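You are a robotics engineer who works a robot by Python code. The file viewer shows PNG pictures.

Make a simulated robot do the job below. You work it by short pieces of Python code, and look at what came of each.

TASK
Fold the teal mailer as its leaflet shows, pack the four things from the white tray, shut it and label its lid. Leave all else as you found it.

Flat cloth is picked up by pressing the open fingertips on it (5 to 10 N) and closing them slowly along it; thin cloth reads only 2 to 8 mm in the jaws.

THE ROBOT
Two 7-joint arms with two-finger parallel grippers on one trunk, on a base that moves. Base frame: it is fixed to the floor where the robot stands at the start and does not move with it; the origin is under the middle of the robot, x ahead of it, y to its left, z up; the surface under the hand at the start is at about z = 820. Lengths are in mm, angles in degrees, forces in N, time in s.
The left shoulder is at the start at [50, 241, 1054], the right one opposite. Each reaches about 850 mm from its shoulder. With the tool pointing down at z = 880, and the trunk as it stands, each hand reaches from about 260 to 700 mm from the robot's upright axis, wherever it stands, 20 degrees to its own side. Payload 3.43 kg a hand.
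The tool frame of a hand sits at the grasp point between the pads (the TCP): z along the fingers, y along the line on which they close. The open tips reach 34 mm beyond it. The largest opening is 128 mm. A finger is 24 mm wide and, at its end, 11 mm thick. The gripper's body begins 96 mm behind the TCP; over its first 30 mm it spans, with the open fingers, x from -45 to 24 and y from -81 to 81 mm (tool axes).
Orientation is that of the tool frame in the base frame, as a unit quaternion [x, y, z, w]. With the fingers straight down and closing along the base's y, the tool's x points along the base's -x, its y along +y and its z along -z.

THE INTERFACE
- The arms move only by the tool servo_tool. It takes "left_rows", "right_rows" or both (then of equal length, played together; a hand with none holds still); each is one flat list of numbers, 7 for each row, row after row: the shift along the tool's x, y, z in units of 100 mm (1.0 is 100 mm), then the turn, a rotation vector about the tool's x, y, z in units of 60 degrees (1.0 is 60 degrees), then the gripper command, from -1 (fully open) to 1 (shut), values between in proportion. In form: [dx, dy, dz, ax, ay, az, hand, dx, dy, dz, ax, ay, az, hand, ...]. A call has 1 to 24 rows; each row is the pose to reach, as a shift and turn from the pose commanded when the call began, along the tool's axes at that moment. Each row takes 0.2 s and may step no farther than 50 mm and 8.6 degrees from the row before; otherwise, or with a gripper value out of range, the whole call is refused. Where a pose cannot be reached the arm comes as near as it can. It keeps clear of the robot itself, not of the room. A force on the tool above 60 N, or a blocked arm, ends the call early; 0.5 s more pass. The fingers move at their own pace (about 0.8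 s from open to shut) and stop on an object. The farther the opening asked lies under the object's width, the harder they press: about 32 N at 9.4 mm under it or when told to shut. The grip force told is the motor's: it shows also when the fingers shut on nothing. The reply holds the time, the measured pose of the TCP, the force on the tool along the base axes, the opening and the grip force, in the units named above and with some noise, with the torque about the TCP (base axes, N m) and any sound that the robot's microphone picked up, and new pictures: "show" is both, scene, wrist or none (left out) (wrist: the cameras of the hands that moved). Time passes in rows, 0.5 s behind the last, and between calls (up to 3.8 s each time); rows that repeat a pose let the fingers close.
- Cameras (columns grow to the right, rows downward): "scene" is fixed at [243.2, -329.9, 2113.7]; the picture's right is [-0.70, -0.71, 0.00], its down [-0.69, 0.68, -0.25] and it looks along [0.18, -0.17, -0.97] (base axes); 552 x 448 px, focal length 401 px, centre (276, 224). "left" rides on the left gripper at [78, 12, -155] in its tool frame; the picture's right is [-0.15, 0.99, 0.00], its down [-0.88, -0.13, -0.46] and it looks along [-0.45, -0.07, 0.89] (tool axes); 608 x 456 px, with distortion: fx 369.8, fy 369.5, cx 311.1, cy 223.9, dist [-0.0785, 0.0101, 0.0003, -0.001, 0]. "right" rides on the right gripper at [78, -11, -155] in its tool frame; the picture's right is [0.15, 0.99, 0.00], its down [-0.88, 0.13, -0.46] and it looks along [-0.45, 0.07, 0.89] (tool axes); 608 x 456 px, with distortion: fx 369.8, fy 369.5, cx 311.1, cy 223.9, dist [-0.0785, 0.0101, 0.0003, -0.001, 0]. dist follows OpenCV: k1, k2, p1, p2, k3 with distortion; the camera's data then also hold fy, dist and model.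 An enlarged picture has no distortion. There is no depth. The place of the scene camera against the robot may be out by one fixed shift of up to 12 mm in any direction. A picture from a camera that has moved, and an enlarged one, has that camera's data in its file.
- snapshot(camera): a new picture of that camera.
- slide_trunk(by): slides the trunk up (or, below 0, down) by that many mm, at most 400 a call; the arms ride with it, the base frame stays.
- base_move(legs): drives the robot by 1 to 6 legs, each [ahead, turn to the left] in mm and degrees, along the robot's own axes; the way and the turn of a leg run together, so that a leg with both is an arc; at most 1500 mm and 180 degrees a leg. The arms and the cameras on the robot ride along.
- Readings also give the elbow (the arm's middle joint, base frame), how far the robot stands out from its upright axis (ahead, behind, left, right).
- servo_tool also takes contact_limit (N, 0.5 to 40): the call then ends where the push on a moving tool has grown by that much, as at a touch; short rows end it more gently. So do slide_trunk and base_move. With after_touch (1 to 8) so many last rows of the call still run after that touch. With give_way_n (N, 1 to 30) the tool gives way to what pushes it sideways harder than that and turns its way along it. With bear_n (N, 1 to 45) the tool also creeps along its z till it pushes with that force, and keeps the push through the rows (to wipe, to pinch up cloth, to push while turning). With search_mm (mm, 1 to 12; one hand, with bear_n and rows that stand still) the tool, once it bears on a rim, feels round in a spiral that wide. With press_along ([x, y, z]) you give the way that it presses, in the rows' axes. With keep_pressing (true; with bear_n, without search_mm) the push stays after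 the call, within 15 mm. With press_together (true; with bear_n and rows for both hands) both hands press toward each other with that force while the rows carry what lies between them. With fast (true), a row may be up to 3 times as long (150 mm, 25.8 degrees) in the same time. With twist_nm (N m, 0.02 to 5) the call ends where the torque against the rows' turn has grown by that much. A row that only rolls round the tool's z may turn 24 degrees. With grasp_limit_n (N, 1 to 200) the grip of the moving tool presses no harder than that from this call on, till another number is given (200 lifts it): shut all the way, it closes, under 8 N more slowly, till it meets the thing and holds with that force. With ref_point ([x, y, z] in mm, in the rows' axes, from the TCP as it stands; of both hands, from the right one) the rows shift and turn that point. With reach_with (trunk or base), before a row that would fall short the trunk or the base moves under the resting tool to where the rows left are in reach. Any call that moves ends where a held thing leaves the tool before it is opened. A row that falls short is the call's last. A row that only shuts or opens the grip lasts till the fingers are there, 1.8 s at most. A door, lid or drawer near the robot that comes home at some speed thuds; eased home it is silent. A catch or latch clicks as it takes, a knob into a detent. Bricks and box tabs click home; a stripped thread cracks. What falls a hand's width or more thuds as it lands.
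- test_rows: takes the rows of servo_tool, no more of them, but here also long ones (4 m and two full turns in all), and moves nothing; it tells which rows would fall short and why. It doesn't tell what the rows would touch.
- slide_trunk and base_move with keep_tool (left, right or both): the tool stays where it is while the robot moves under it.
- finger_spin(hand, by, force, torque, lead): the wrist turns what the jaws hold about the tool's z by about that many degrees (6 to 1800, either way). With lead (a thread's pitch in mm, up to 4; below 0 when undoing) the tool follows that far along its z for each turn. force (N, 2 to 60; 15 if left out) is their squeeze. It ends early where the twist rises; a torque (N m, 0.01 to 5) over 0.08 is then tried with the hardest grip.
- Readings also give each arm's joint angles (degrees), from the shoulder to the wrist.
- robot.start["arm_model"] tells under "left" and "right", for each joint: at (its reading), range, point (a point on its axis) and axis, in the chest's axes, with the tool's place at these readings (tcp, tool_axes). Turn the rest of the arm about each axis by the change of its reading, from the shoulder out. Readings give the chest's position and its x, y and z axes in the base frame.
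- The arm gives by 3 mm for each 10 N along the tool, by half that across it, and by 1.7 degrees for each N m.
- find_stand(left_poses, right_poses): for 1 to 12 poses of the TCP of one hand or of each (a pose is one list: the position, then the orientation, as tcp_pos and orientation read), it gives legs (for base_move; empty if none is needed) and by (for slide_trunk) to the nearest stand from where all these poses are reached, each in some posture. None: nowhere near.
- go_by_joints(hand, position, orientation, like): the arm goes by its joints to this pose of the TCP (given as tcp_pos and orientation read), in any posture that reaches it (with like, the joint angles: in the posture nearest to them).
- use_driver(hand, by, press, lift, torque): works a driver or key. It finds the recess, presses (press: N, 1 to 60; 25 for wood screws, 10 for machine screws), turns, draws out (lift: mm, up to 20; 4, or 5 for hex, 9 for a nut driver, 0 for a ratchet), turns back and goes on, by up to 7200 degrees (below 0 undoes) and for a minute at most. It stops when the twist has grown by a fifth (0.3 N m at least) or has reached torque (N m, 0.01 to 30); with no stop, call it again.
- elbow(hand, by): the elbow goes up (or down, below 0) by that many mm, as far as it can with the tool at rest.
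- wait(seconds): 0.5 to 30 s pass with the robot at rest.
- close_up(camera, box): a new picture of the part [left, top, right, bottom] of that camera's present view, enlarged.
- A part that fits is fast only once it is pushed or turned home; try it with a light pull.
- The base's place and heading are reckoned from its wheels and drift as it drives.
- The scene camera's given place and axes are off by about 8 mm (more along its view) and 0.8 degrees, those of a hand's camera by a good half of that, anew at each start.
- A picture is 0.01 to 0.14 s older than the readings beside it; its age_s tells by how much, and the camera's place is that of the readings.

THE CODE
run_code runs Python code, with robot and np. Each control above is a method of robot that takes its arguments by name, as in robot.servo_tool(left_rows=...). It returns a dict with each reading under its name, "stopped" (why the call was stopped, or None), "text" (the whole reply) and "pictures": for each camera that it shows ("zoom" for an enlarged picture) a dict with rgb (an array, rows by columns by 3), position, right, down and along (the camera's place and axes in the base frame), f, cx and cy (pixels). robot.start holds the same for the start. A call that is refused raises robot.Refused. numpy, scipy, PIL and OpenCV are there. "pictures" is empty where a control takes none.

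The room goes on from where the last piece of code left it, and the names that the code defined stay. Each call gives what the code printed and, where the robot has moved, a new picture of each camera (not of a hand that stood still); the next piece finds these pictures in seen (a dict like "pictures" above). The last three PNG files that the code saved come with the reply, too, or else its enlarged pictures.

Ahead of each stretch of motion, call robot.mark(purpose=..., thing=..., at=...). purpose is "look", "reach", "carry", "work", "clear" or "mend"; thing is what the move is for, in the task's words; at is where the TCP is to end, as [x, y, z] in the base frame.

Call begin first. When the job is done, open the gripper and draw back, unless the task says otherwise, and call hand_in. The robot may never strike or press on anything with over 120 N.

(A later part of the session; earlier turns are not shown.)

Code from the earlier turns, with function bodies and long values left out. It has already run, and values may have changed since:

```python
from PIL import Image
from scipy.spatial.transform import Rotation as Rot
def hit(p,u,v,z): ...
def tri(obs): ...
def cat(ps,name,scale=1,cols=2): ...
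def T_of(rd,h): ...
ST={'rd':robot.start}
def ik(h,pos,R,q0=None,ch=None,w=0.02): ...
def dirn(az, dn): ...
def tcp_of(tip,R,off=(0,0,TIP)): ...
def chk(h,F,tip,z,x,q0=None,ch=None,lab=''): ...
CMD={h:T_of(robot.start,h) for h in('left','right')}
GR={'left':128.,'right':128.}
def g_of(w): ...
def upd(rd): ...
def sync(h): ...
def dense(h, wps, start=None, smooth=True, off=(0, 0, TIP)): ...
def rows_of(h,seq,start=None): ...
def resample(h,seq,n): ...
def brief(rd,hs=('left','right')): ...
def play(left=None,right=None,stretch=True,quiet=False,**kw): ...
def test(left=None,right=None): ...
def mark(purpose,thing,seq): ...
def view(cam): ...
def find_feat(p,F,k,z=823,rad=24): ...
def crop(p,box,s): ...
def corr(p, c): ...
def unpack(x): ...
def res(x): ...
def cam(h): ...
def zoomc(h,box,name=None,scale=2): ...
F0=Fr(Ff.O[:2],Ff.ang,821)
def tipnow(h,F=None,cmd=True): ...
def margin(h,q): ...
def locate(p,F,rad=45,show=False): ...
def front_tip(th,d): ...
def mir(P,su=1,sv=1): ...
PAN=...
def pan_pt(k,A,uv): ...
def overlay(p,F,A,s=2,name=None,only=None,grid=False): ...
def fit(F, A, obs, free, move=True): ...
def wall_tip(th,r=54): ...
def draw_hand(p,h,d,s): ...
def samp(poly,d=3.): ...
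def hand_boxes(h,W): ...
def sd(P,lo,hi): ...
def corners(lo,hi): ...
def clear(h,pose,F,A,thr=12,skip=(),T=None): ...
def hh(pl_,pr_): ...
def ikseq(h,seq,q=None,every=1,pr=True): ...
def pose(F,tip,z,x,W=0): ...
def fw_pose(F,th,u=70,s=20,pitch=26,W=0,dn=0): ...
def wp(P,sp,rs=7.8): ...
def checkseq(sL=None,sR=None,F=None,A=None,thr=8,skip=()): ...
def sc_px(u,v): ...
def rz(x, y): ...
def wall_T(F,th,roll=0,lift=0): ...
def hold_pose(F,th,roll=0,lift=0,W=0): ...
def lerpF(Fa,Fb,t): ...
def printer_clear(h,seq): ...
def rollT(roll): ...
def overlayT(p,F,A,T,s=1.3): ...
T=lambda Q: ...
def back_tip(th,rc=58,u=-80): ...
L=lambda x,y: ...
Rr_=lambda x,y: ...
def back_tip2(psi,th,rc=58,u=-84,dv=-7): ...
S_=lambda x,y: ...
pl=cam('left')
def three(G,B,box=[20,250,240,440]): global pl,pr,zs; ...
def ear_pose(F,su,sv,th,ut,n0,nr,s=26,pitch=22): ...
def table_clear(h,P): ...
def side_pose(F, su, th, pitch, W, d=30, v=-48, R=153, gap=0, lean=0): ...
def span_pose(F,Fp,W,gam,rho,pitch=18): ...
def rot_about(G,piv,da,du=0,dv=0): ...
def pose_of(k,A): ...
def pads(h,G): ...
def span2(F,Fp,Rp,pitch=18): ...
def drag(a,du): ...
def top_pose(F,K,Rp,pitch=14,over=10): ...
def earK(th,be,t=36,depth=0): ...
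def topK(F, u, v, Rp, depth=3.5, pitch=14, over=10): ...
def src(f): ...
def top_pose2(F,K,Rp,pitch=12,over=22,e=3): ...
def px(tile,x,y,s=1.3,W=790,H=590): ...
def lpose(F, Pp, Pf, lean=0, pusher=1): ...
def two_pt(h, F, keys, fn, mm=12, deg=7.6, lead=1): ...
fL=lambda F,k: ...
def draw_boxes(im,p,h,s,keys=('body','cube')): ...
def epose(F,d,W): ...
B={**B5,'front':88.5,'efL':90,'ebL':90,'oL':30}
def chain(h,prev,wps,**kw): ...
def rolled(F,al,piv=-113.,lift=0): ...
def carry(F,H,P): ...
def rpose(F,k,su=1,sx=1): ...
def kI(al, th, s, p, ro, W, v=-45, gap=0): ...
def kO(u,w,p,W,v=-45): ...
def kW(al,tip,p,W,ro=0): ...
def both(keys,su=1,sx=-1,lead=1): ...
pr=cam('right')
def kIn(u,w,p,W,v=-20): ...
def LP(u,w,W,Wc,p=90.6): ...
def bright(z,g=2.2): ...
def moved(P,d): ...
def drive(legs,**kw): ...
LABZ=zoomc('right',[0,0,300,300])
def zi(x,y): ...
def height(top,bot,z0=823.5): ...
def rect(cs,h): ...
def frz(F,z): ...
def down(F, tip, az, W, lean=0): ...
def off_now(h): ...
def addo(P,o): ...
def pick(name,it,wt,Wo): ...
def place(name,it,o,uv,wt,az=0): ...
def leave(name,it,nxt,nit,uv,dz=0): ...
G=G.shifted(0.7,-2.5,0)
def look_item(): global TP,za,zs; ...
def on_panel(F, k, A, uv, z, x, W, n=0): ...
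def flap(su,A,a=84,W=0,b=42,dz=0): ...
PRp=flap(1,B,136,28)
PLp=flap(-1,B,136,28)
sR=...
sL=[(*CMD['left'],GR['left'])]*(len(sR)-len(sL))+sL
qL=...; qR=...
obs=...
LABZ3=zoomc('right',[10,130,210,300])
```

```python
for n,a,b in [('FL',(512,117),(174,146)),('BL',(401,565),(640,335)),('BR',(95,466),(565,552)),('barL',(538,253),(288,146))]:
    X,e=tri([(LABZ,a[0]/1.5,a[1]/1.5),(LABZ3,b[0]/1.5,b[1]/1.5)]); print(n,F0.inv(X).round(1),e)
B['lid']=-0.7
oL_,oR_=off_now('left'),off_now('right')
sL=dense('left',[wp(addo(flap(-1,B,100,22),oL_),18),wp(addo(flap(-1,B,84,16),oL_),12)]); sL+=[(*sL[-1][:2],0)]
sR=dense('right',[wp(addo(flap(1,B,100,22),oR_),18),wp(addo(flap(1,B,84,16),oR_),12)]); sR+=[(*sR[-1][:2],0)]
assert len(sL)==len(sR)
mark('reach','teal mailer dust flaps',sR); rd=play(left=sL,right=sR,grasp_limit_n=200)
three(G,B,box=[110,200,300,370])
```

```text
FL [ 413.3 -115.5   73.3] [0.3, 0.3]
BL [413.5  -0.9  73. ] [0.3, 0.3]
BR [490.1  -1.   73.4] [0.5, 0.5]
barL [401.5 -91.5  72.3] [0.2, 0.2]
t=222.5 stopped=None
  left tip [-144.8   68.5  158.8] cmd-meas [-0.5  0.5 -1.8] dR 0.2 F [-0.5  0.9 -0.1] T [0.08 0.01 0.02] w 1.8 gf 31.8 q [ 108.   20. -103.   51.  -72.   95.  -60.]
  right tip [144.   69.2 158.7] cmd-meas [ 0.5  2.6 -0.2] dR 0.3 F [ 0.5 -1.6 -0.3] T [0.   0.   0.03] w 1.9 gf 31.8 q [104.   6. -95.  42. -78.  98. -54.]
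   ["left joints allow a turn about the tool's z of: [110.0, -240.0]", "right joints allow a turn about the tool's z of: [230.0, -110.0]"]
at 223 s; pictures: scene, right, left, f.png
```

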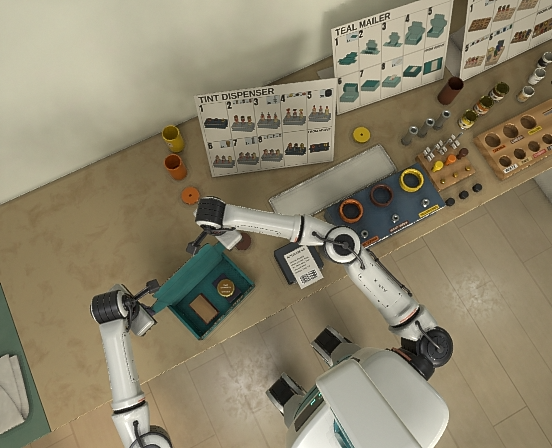

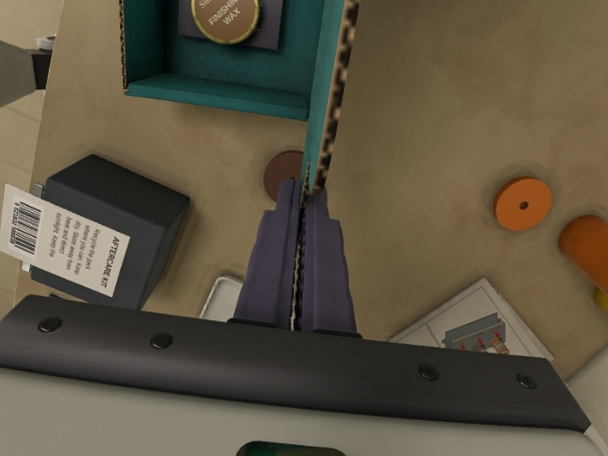

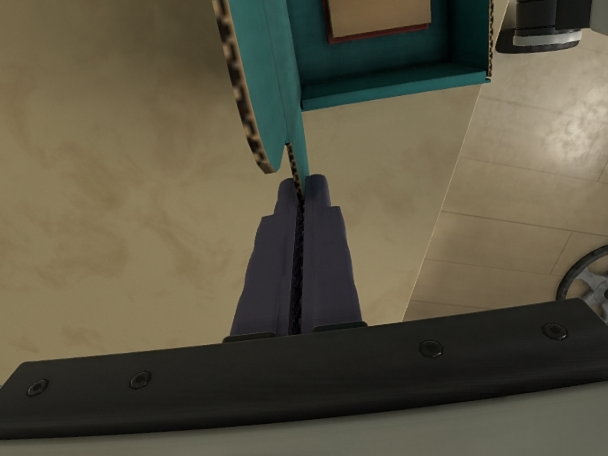

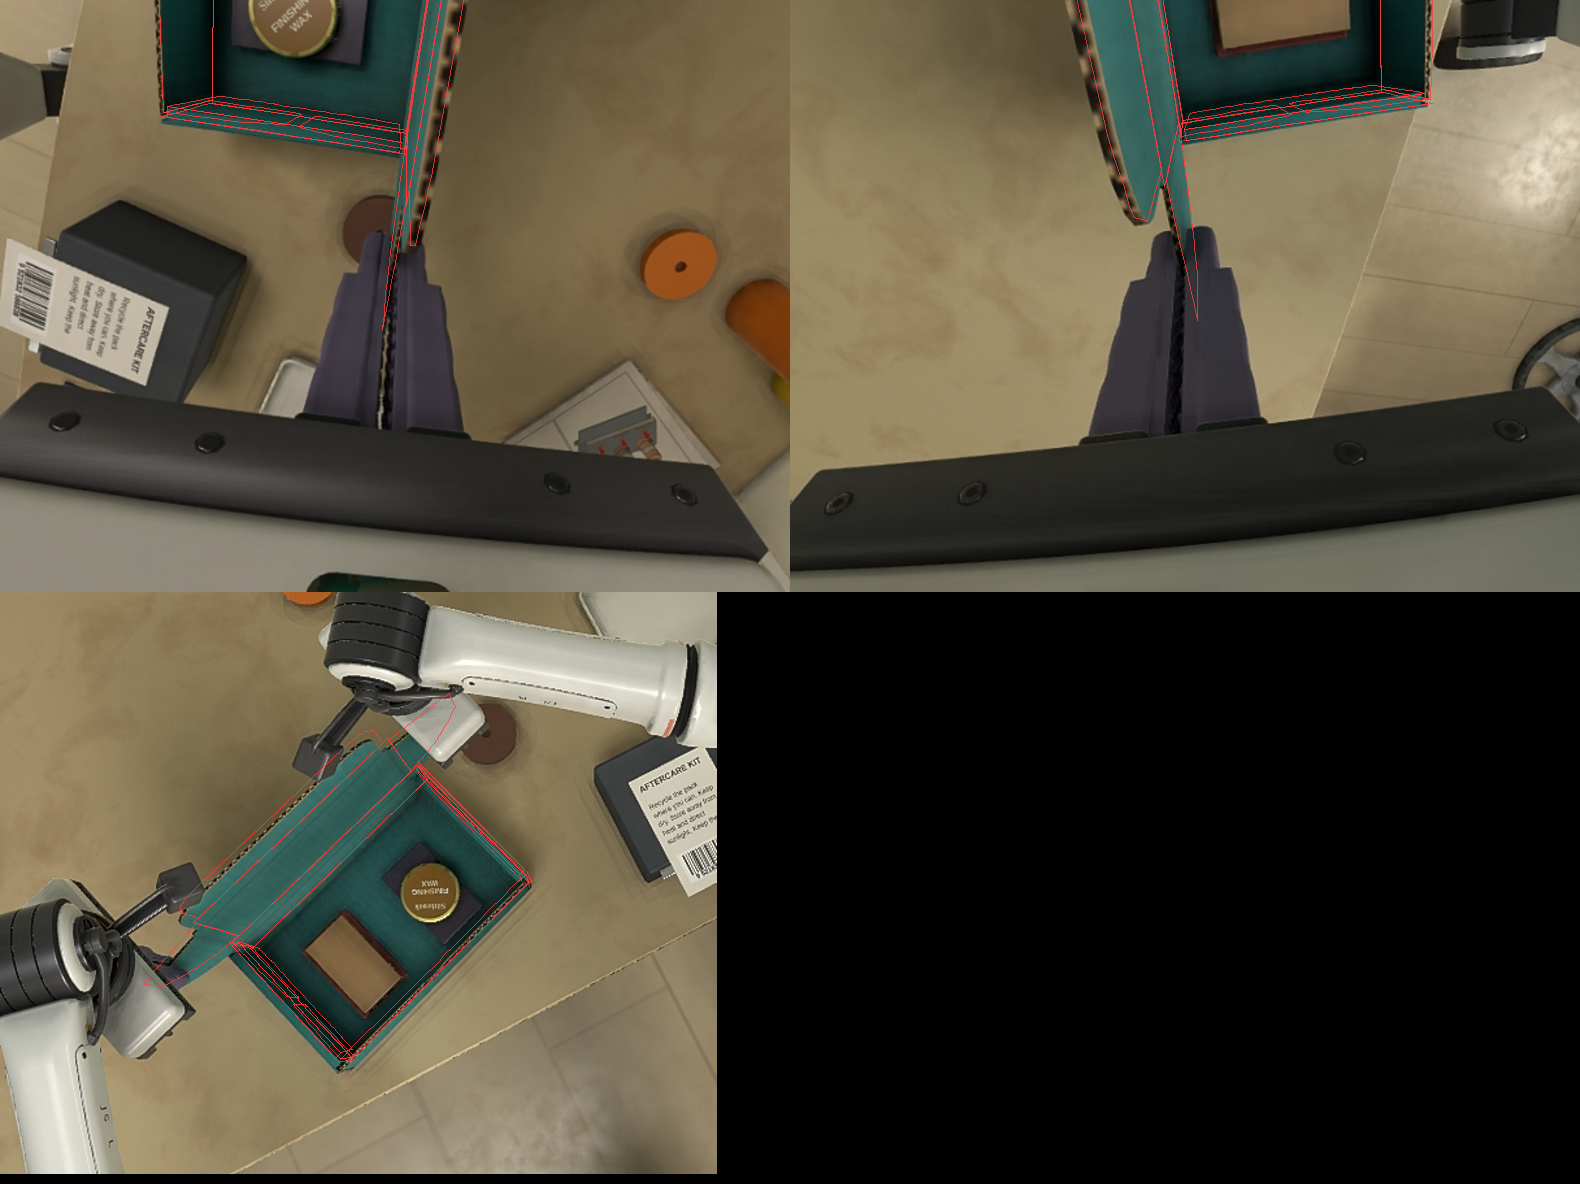

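```python
B['lid']=0.0
def track(h,k,A0,As,dz=None):
    # carry the commanded pose with panel k through the fold states As
    R0_,t0_=pose_of(k,A0); Mg=Rot.from_matrix(G.M); p,R=CMD[h]; o=off_now(h); pl_=R0_.inv().apply(G.inv(p-o)-t0_); Rl=R0_.inv()*Mg.inv()*R; S=[]
    for i,A in enumerate(As):
        R1,t1=pose_of(k,A); S.append((G.P(R1.apply(pl_)+t1)+o+[0,0,0 if dz is None else dz[i]],Mg*R1*Rl,GR[h]))
    return S
bl=[(5,0),(13,0),(21,0),(29,0),(37,0),(45,0),(53,0),(61,0),(69,0),(77,0),(85,1),(92,3.5),(96,8),(96,14),(96,21),(96,28),(96,35),(96,41),(96,45)]
As=[{**B,'dL':b,'dR':b,'lid':l} for b,l in bl]; dz=np.minimum(np.arange(len(bl))*0.15,1.0)*-1
sL=track('left','dL',B,As,dz); sR=track('right','dR',B,As,dz)
r=test(left=sL,right=sR)
if 'every row' in r['text']:
    mark('work','teal mailer dust flaps',sR); rd=play(left=sL,right=sR)
    B=As[-1]; three(G,B,box=[110,200,300,370])
```

```text
every row is in reach
t=227.4 stopped=None
  left tip [-98.1 -21.6 102.6] cmd-meas [-0.2  1.6 -1. ] dR 0.8 F [ 1.   1.2 -0.7] T [0.21 0.43 0.26] w 1.8 gf 31.8 q [ 119.   37. -125.  132. -133.   69.  113.]
  right tip [ 97.5 -17.7 104. ] cmd-meas [ 1.   0.3 -0.4] dR 0.4 F [-0.6 -0.4  4.6] T [-0.24 -0.14 -0.03] w 1.8 gf 32.1 q [ 115.   18. -117.  121. -126.   74.  119.]
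   ["left joints allow a turn about the tool's z of: [300.0, -110.0]", "right joints allow a turn about the tool's z of: [100.0, -320.0]"]
at 227 s; pictures: scene, right, left, f.png
```

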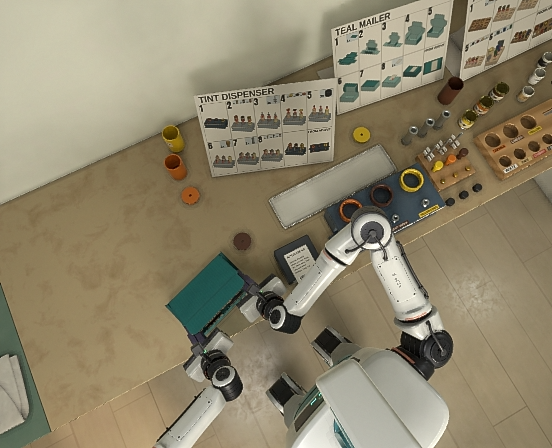

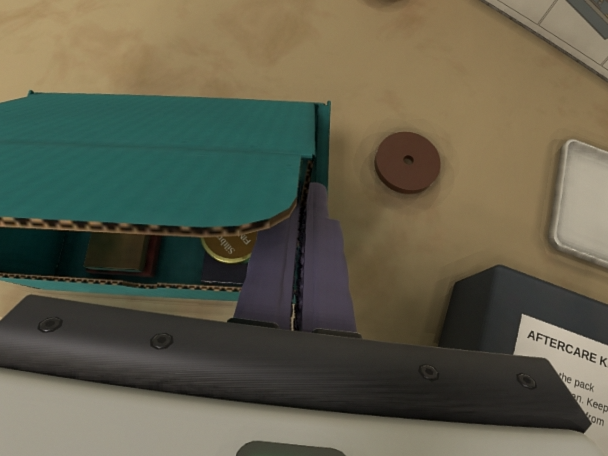

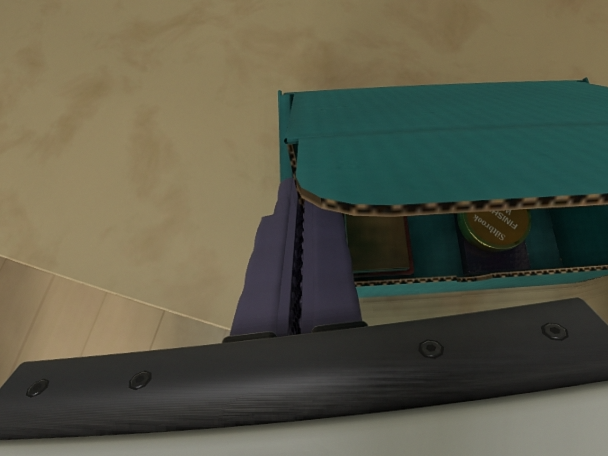

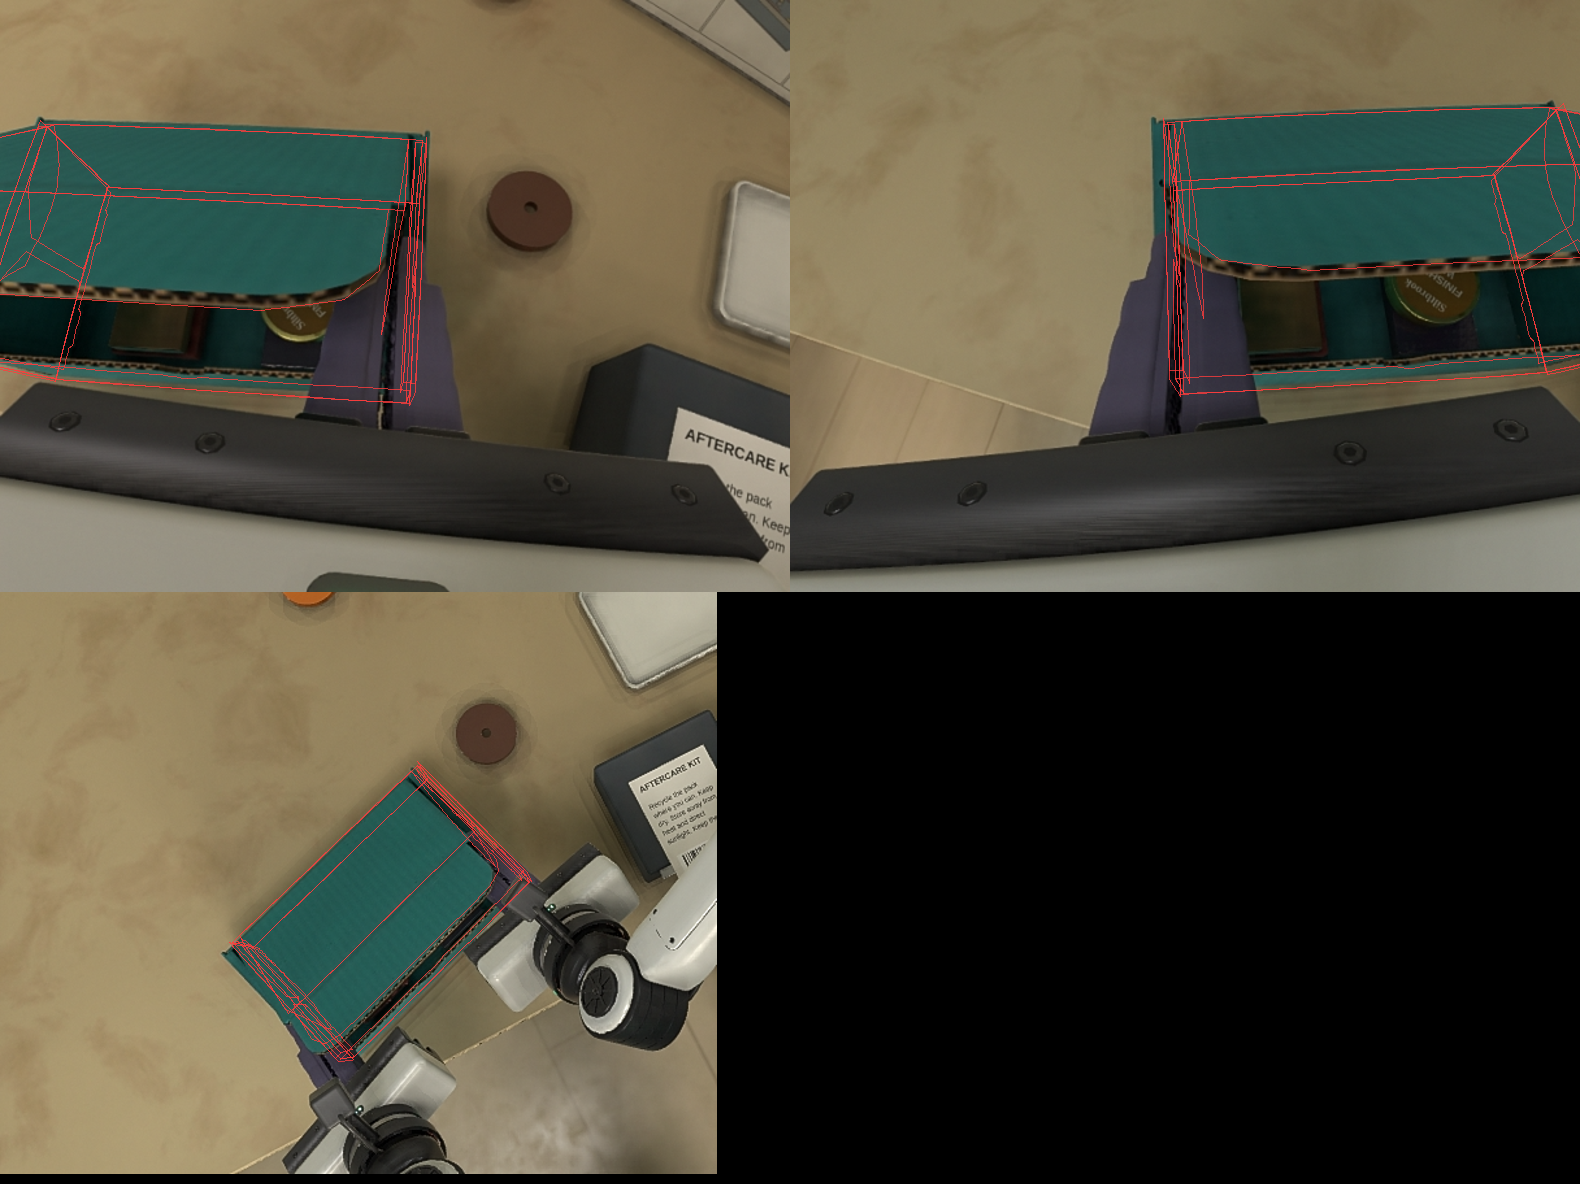

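```python
three(G,B,box=[110,200,300,370])
Image.fromarray(np.asarray(pr['rgb']).astype(np.uint8)).resize((1216,912),Image.BICUBIC).save('r.png')
Image.fromarray(np.asarray(pl['rgb']).astype(np.uint8)).resize((1216,912),Image.BICUBIC).save('l.png')
for k in PAN: print(k,PAN[k])
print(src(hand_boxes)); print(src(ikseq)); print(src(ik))
print(ST['rd']['text'])
```

```text
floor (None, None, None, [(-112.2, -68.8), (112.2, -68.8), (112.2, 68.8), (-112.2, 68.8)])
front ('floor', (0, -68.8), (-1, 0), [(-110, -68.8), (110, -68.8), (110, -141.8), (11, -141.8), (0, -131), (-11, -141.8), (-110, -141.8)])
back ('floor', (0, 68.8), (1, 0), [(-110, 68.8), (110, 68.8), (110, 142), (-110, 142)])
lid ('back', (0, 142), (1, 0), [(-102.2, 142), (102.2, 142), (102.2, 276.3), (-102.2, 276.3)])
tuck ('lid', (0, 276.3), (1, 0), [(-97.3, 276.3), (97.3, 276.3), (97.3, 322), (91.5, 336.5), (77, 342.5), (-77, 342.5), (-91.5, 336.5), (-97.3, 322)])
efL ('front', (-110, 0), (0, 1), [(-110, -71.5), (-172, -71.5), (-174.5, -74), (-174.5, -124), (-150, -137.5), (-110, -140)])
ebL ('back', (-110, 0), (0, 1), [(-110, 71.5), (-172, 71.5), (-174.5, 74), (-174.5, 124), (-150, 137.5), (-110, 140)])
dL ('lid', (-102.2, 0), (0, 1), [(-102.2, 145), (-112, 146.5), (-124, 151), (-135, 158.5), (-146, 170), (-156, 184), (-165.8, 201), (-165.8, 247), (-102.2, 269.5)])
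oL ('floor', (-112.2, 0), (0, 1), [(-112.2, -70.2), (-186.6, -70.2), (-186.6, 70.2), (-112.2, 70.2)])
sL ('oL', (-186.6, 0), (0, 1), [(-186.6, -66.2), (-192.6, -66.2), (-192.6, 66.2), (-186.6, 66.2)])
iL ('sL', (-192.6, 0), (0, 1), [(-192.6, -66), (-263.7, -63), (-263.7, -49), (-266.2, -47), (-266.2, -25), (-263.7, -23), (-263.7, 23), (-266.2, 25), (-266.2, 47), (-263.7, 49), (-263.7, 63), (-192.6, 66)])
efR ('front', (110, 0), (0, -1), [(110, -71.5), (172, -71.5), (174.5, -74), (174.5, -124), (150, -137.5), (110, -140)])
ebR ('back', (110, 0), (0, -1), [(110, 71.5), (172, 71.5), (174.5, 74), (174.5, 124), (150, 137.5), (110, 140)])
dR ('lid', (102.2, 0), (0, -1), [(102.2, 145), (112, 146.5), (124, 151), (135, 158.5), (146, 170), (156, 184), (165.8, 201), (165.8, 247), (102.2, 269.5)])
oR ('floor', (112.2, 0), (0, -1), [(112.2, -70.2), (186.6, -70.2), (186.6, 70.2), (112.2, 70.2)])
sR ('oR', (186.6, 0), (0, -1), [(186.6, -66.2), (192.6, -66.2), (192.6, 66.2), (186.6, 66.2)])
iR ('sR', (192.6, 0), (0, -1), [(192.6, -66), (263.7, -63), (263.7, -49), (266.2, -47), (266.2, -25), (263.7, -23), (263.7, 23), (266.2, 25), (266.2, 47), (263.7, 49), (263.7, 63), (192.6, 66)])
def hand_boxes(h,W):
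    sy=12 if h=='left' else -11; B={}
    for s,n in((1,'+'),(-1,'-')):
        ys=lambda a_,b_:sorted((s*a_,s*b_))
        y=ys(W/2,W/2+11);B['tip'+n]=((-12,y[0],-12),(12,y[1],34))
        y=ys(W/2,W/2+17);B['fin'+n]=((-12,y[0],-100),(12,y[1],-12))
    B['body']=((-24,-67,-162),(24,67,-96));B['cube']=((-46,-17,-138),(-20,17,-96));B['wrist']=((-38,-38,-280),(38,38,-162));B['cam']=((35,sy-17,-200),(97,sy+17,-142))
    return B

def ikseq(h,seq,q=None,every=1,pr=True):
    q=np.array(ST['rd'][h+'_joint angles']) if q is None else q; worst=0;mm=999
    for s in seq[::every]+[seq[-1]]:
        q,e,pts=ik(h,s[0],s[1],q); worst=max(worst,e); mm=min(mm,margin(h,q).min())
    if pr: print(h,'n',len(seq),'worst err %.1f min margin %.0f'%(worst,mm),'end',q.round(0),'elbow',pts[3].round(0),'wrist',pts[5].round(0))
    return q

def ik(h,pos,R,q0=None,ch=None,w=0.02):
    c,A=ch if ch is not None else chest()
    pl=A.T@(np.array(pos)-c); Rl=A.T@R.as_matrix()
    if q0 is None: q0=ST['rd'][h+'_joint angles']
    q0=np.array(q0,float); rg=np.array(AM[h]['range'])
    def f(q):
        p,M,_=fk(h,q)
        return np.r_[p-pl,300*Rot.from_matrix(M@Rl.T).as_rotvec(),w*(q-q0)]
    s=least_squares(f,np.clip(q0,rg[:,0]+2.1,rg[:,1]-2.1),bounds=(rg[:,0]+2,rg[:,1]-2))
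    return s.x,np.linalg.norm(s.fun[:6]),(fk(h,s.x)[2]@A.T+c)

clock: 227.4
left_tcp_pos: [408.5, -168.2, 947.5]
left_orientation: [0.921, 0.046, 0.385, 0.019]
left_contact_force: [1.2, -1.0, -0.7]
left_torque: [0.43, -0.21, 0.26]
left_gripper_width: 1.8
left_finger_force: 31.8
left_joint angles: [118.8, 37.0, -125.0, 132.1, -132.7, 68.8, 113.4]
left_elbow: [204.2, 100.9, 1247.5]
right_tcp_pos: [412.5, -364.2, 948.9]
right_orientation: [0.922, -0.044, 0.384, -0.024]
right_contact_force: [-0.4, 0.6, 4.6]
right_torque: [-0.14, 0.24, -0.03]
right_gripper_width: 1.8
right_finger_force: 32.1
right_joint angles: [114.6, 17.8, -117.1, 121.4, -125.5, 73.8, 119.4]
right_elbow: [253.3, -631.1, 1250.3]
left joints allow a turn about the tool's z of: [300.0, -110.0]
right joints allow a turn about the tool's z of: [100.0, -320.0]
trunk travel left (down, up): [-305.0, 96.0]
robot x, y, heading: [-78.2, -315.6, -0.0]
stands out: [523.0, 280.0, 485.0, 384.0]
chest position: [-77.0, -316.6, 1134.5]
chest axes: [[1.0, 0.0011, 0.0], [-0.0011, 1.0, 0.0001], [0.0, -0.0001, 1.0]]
at 227 s; pictures: f.png, r.png, l.png
```

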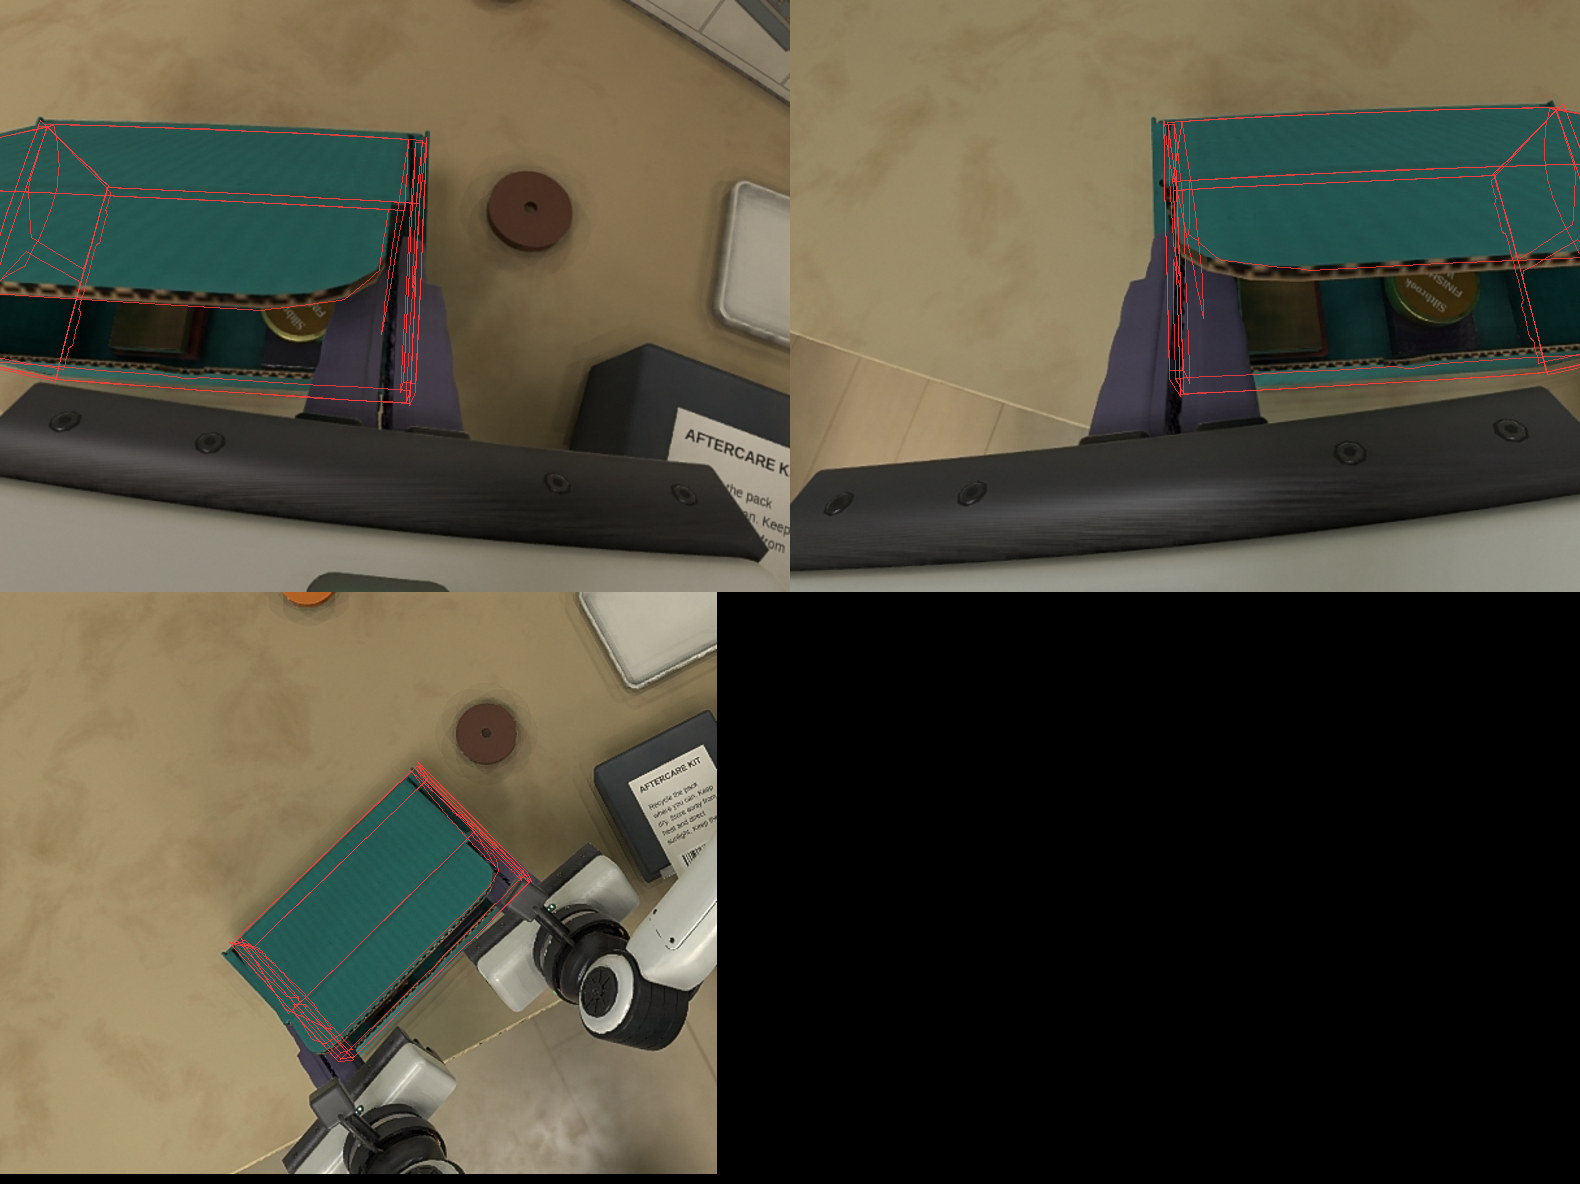

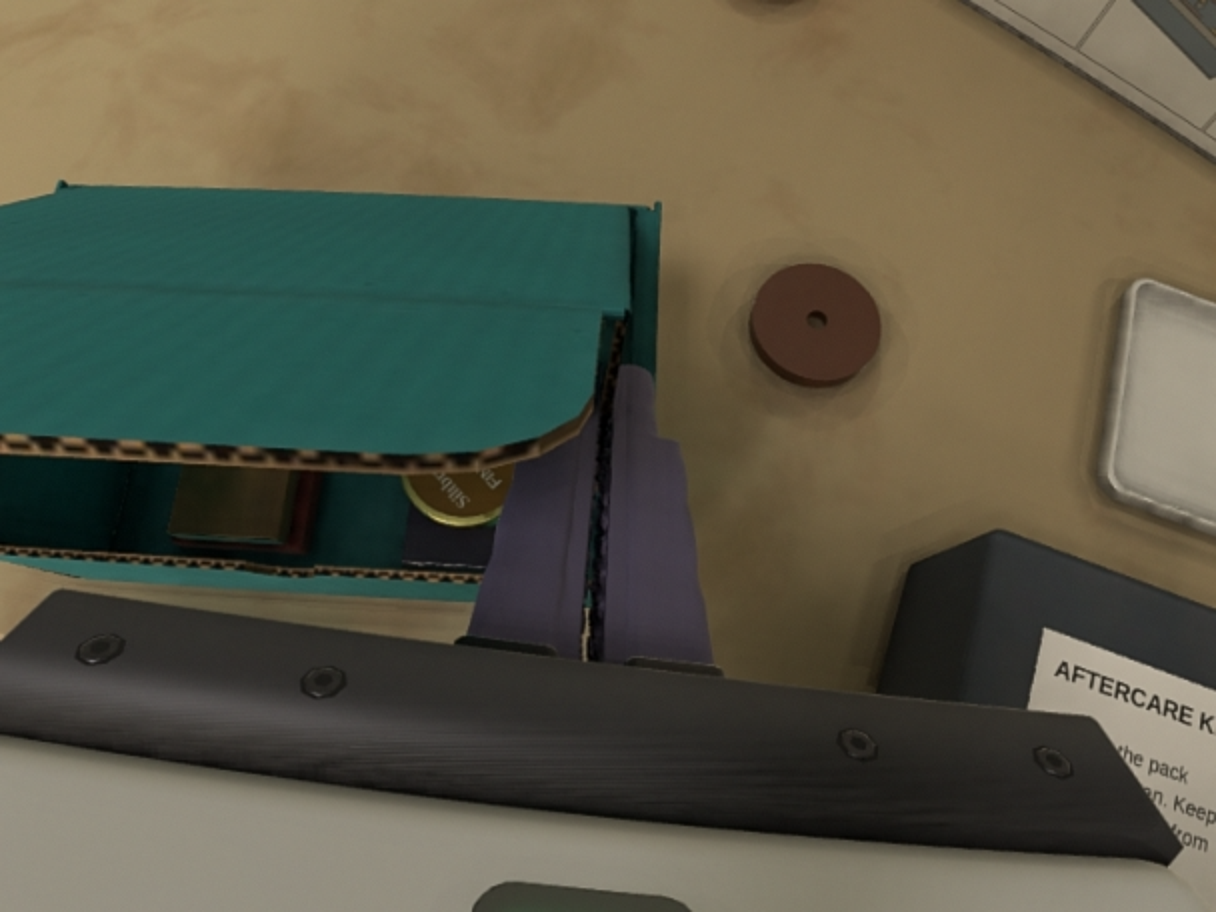

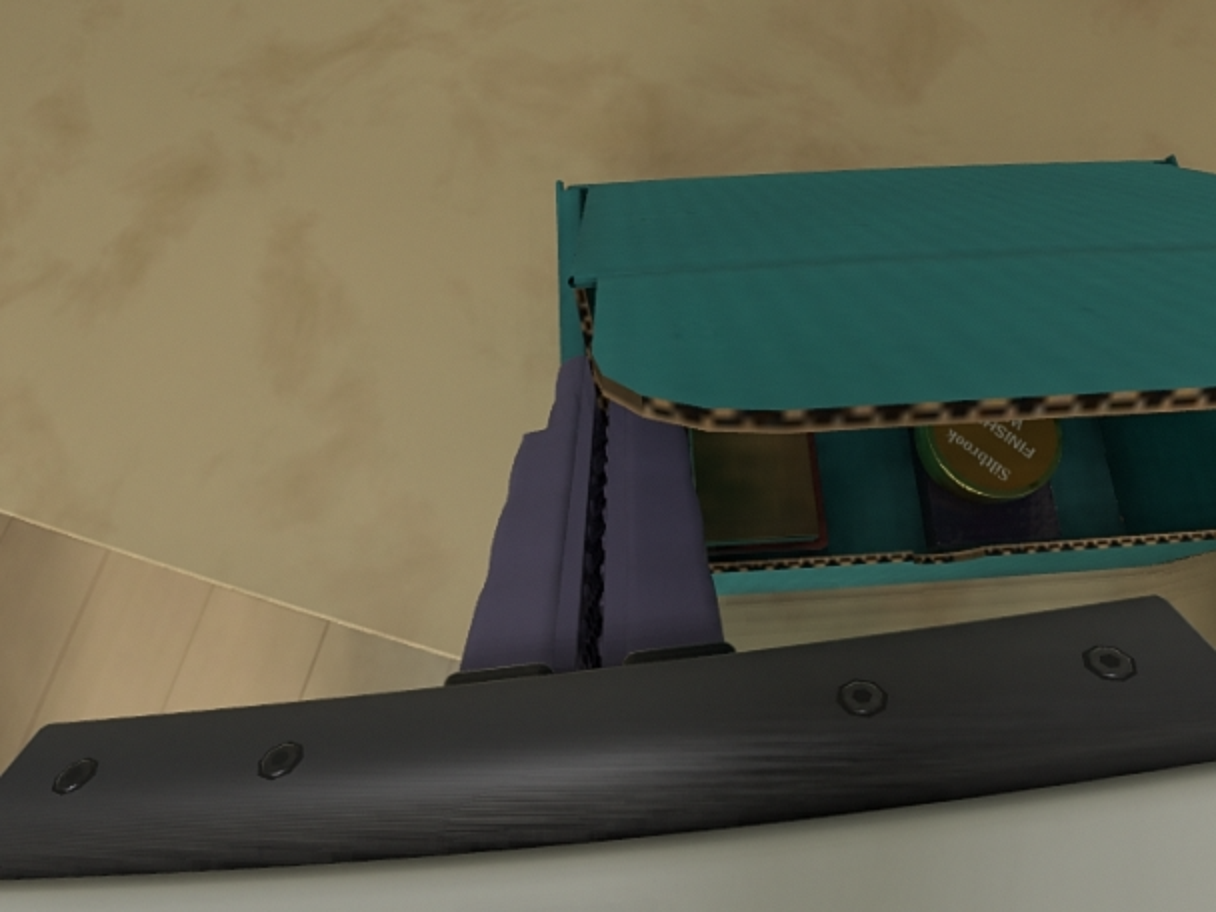

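```python
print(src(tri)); 
def T2(a,b): 
    return tri([(pr,a[0]/2,a[1]/2),(pl,b[0]/2,b[1]/2)]) 
try:
    for n,a,b in [('farL',(62,181),(560,181)),('farR',(659,203),(1171,156)),('notch',(311,574),(921,560))]:
        r=T2(a,b); print(n,r)
except Exception as e: print(e)
```

```text
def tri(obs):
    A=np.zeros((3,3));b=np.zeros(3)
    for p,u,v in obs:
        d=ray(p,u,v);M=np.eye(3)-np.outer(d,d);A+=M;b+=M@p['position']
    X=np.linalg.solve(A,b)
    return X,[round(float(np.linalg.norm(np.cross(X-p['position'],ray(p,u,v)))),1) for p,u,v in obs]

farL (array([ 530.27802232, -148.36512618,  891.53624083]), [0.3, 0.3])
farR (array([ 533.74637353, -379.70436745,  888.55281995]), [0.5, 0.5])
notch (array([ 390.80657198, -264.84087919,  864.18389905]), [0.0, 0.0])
at 227 s; pictures: none, as the robot has not moved
```

```python
H=lambda a:np.array(a)/2
obs=[(pr,'oL',(-186.6,70.2),H((62,183))),(pr,'oR',(186.6,70.2),H((657,204))),(pr,'lid',(102.2,276.3),H((627,314))),(pr,'tuck',(97.3,276.3),H((601,314))),
(pl,'oL',(-186.6,70.2),H((561,182))),(pl,'oR',(186.6,70.2),H((1171,158))),(pl,'lid',(-102.2,276.3),H((574,282))),(pl,'tuck',(-97.3,276.3),H((597,281))),
(pr,'tuck',(77,342.5),H((452,465))),(pl,'tuck',(-77,342.5),H((725,421)))]
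G2,B2=fit(G,B,obs,['lid','tuck'])
print(G2.O,G2.ang)
for cam_,o in (('r',[x for x in obs if x[0] is pr]),('l',[x for x in obs if x[0] is pl])):
    g,b=fit(G,B,o,['lid','tuck']); print(cam_,g.O,g.ang)
print(pads('left',G2),pads('right',G2))
cat([overlay(pr,G2,B2,2),overlay(pl,G2,B2,2)],'f.png')
```

```text
shift [-2.3  8.9  0.5] {'lid': np.float64(48.2), 'tuck': np.float64(-1.4)} res [ -0.2  -6.6  -3.4  -7.2  -6.3   0.7  -5.1   0.2   2.1  -7.4   1.4  -8.6
   2.9  -0.6   3.7  -0.8 -20.3   1.7  21.5   1.3]
[ 463.20276364 -263.97708828  821.        ] 0.5083280465179973
shift [1.4 3.6 1.8] {'lid': np.float64(46.8), 'tuck': np.float64(-1.3)} res [-0.8  1.3 -1.  -4.2  3.3  0.3  4.2 -0.  -3.9  0.3]
r [ 457.88037666 -267.70375925  821.        ] 1.8455687139270331
shift [-5.2  3.  -1. ] {'lid': np.float64(47.1), 'tuck': np.float64(-2.1)} res [ 0.9 -4.4  3.4 -0.1 -5.7  0.4 -4.7  0.4  4.6  0.1]
l [ 457.31055423 -261.09250996  821.        ] -1.0154863581369513
(array([-97. , -29.7, 102.6]), array([-95.2, -29.6, 102.7])) (array([ 98.7, -27.4, 104. ]), array([100.5, -27.5, 103.9]))
at 227 s; pictures: none, as the robot has not moved
```

```python
obs=obs[:8]
G2,B2=fit(G,B,obs,['lid'])
print(G2.O,G2.ang)
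# front wall top edge / tuck tip line readings through known heights
for p,pts in((pr,[(20,551),(200,562),(440,577)]),(pl,[(730,566),(850,559),(1190,540)])):
    print([G.inv(hit(p,a/2,b/2,821+74.5)).round(1) for a,b in pts])
for p,pts in((pr,[(62,183),(657,204)]),(pl,[(561,182),(1171,158)])):
    print([G.inv(hit(p,a/2,b/2,821+76.5)).round(1) for a,b in pts])
cat([overlay(pr,G2,B2,2),overlay(pl,G2,B2,2)],'f.png')
```

```text
shift [-1.7  2.   0.7] {'lid': np.float64(45.5)} res [-2.6  0.6 -3.3 -0.5 -4.9  0.3 -4.1 -0.3  2.7 -0.1  4.1 -2.4  3.6 -0.3
  4.8 -0.7]
[ 456.29310007 -264.56322465  821.        ] 0.7116767514787886
[array([-85. , -66.9,  74.5]), array([-24.7, -66.1,  74.5]), array([ 51. , -65.7,  74.5])]
[array([-69.6, -66.8,  74.5]), array([-34.2, -66.7,  74.5]), array([ 70.9, -67.3,  74.5])]
[array([-112.1,   71. ,   76.5]), array([112.3,  72.9,  76.5])]
[array([-116.9,   70.4,   76.5]), array([104.5,  70.7,  76.5])]
at 227 s; pictures: none, as the robot has not moved
```

```python
G=G.shifted(-1.7,1.8,0.5); ST['F']=G; print(G.O,G.ang)
B['lid']=45.3
for h in('left','right'):
    cur=(*T_of(ST['rd'],h),2.0)
    print(h,tipnow(h,G,False).round(1),off_now(h).round(1))
    for t in (0,20,30,45,90,112):
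        print('  ',t,[c for c in clear(h,cur,G,{**B,'tuck':t},10) if c[2]=='tuck'])
def hpose(F,tip,psi,W):
    s,c=np.sin(np.radians(psi)),np.cos(np.radians(psi))
    return pose(F,tip,[0,s,-c],[0,c,s],W)
Bq={**B,'dR':90,'dL':89}
for psi,tip in((80,(102.5,-14,92)),(84,(102.5,-14,92)),(88,(102.5,-14,92.5))):
    P=hpose(G,tip,psi,2)
    m=min((c for t in range(0,118,4) for c in clear('right',P,G,{**Bq,'tuck':t},30) if c[2]=='tuck'),default=None)
    print(psi,m,clear('right',P,G,Bq,8,skip=('dR','tuck')))
    s=dense('right',[wp(P,20)]); ikseq('right',s); test(right=s)
```

```text
[ 456.1 -264.6  821. ] 0.5
left [-96.6 -22.6 102.6] [ 1.6  0.2 -1. ]
   0 []
   20 [(7.5, 'fin+', 'tuck')]
   30 [(-2.2, 'fin+', 'tuck'), (6.5, 'fin-', 'tuck')]
   45 [(-9.4, 'fin+', 'tuck'), (0.7, 'fin-', 'tuck')]
   90 [(-4.9, 'fin+', 'tuck'), (-0.7, 'fin-', 'tuck'), (2.5, 'tip+', 'tuck'), (2.6, 'tip-', 'tuck')]
   112 [(-6.2, 'tip+', 'tuck'), (-0.5, 'tip-', 'tuck'), (7.0, 'fin+', 'tuck'), (7.7, 'fin-', 'tuck')]
right [ 99.1 -20.3 104. ] [ 0.3 -1.  -0.4]
   0 []
   20 [(4.9, 'fin-', 'tuck')]
   30 [(-3.9, 'fin-', 'tuck'), (6.7, 'fin+', 'tuck')]
   45 [(-9.6, 'fin-', 'tuck'), (2.9, 'fin+', 'tuck')]
   90 [(-5.5, 'fin-', 'tuck'), (1.4, 'fin+', 'tuck'), (3.1, 'tip-', 'tuck'), (3.9, 'tip+', 'tuck')]
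   112 [(-6.3, 'tip-', 'tuck'), (1.6, 'tip+', 'tuck'), (5.3, 'fin-', 'tuck'), (7.1, 'fin+', 'tuck')]
80 (0.5, 'tip-', 'tuck') [(3.1, 'tip+', 'iR'), (3.1, 'tip+', 'oR'), (3.1, 'tip+', 'sR'), (5.2, 'tip-', 'iR'), (5.2, 'tip-', 'sR')]
right n 5 worst err 0.0 min margin 2 end [ 105.   -4. -141.  123. -162.  104.  149.] elbow [ 276. -526. 1197.] wrist [ 177. -370.  960.]
every row is in reach
84 (2.9, 'tip-', 'tuck') [(3.0, 'tip+', 'iR'), (3.0, 'tip+', 'oR'), (3.0, 'tip+', 'sR'), (5.1, 'tip-', 'iR'), (5.1, 'tip-', 'sR'), (7.8, 'fin+', 'iR'), (7.8, 'fin+', 'oR'), (7.8, 'fin+', 'sR')]
right n 6 worst err 0.0 min margin 2 end [ 104.   -8. -145.  121. -162.  107.  154.] elbow [ 274. -503. 1191.] wrist [ 174. -370.  941.]
every row is in reach
88 (4.5, 'tip-', 'tuck') [(3.4, 'tip+', 'iR'), (3.4, 'tip+', 'oR'), (3.4, 'tip+', 'sR'), (5.0, 'fin+', 'iR'), (5.0, 'fin+', 'oR'), (5.0, 'fin+', 'sR'), (5.4, 'tip-', 'iR'), (5.4, 'tip-', 'sR'), (6.6, 'fin-', 'iR'), (6.6, 'fin-', 'sR'), (6.7, 'fin+', 'front'), (6.7, 'fin-', 'front')]
right n 6 worst err 9.6 min margin 2 end [ 102.  -10. -145.  118. -162.  111.  154.] elbow [ 274. -494. 1179.] wrist [ 172. -360.  930.]
every row is in reach
at 227 s; pictures: scene
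```

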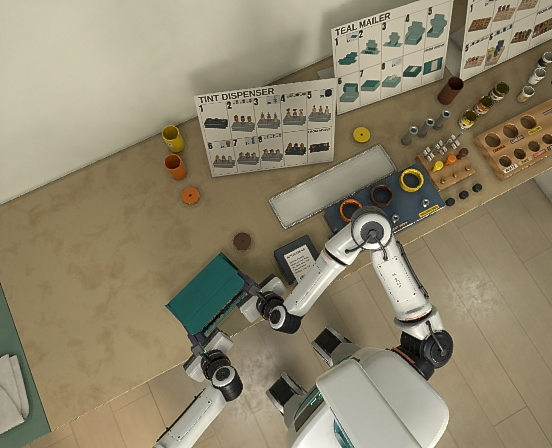

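```python
p0,R0=CMD['right']; t0=tipnow('right',G)
P1=pose(G,t0+[1.5,0,0],G.iD(R0.apply([0,0,1])),G.iD(R0.apply([1,0,0])),12)
P2=hpose(G,(101.7,-14,93),87,12)
s=[(p0,R0,10),(P1[0],P1[1],12)]
s=s+chain('right',s,[wp(P2,20,7.0)])+[P2]
checkseq(sR=s,F=G,A=Bq,thr=4,skip=('dR',))
r=test(right=s)
if 'every row' in r['text']:
    mark('reach','teal mailer: right dust flap, level grip',s)
    rd=play(right=s)
    print(tipnow('right',G,False).round(1),off_now('right').round(1),pads('right',G))
    three(G,Bq,box=[110,200,300,370])
```

```text
right n 10 worst err 6.5 min margin 2 end [ 102.   -9. -145.  119. -162.  110.  154.] elbow [ 274. -495. 1183.] wrist [ 172. -363.  933.]
   8 right [(3.9, 'tip+', 'oR'), (3.9, 'tip+', 'sR')]
   9 right [(3.9, 'tip+', 'oR'), (3.9, 'tip+', 'sR')]
hands apart (61, 'body', 'body', 0)
every row is in reach
t=231.1 stopped=None
  left tip [-96.2 -22.8 103.1] cmd-meas [-0.3  1.7 -1.6] dR 0.2 F [-0.8 -0.5  0.1] T [-0.15  0.12  0.01] w 1.7 gf 31.9 q [ 119.   38. -125.  132. -132.   68.  113.]
  right tip [102.7 -13.7  93.1] cmd-meas [-1.  -0.3  0.2] dR 0.5 F [ 0.1  0.1 -0.3] T [0.04 0.02 0.02] w 11.7 gf 0.0 q [ 102.   -9. -147.  119. -164.  111.  154.]
   ["right joints allow a turn about the tool's z of: [10.0, -320.0]"]
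[102.7 -13.7  93.1] [-0.3  1.   0.2] (array([ 96.8, -13.7,  93.1]), array([108.5, -13.7,  93.1]))
at 231 s; pictures: scene, right, f.png
```

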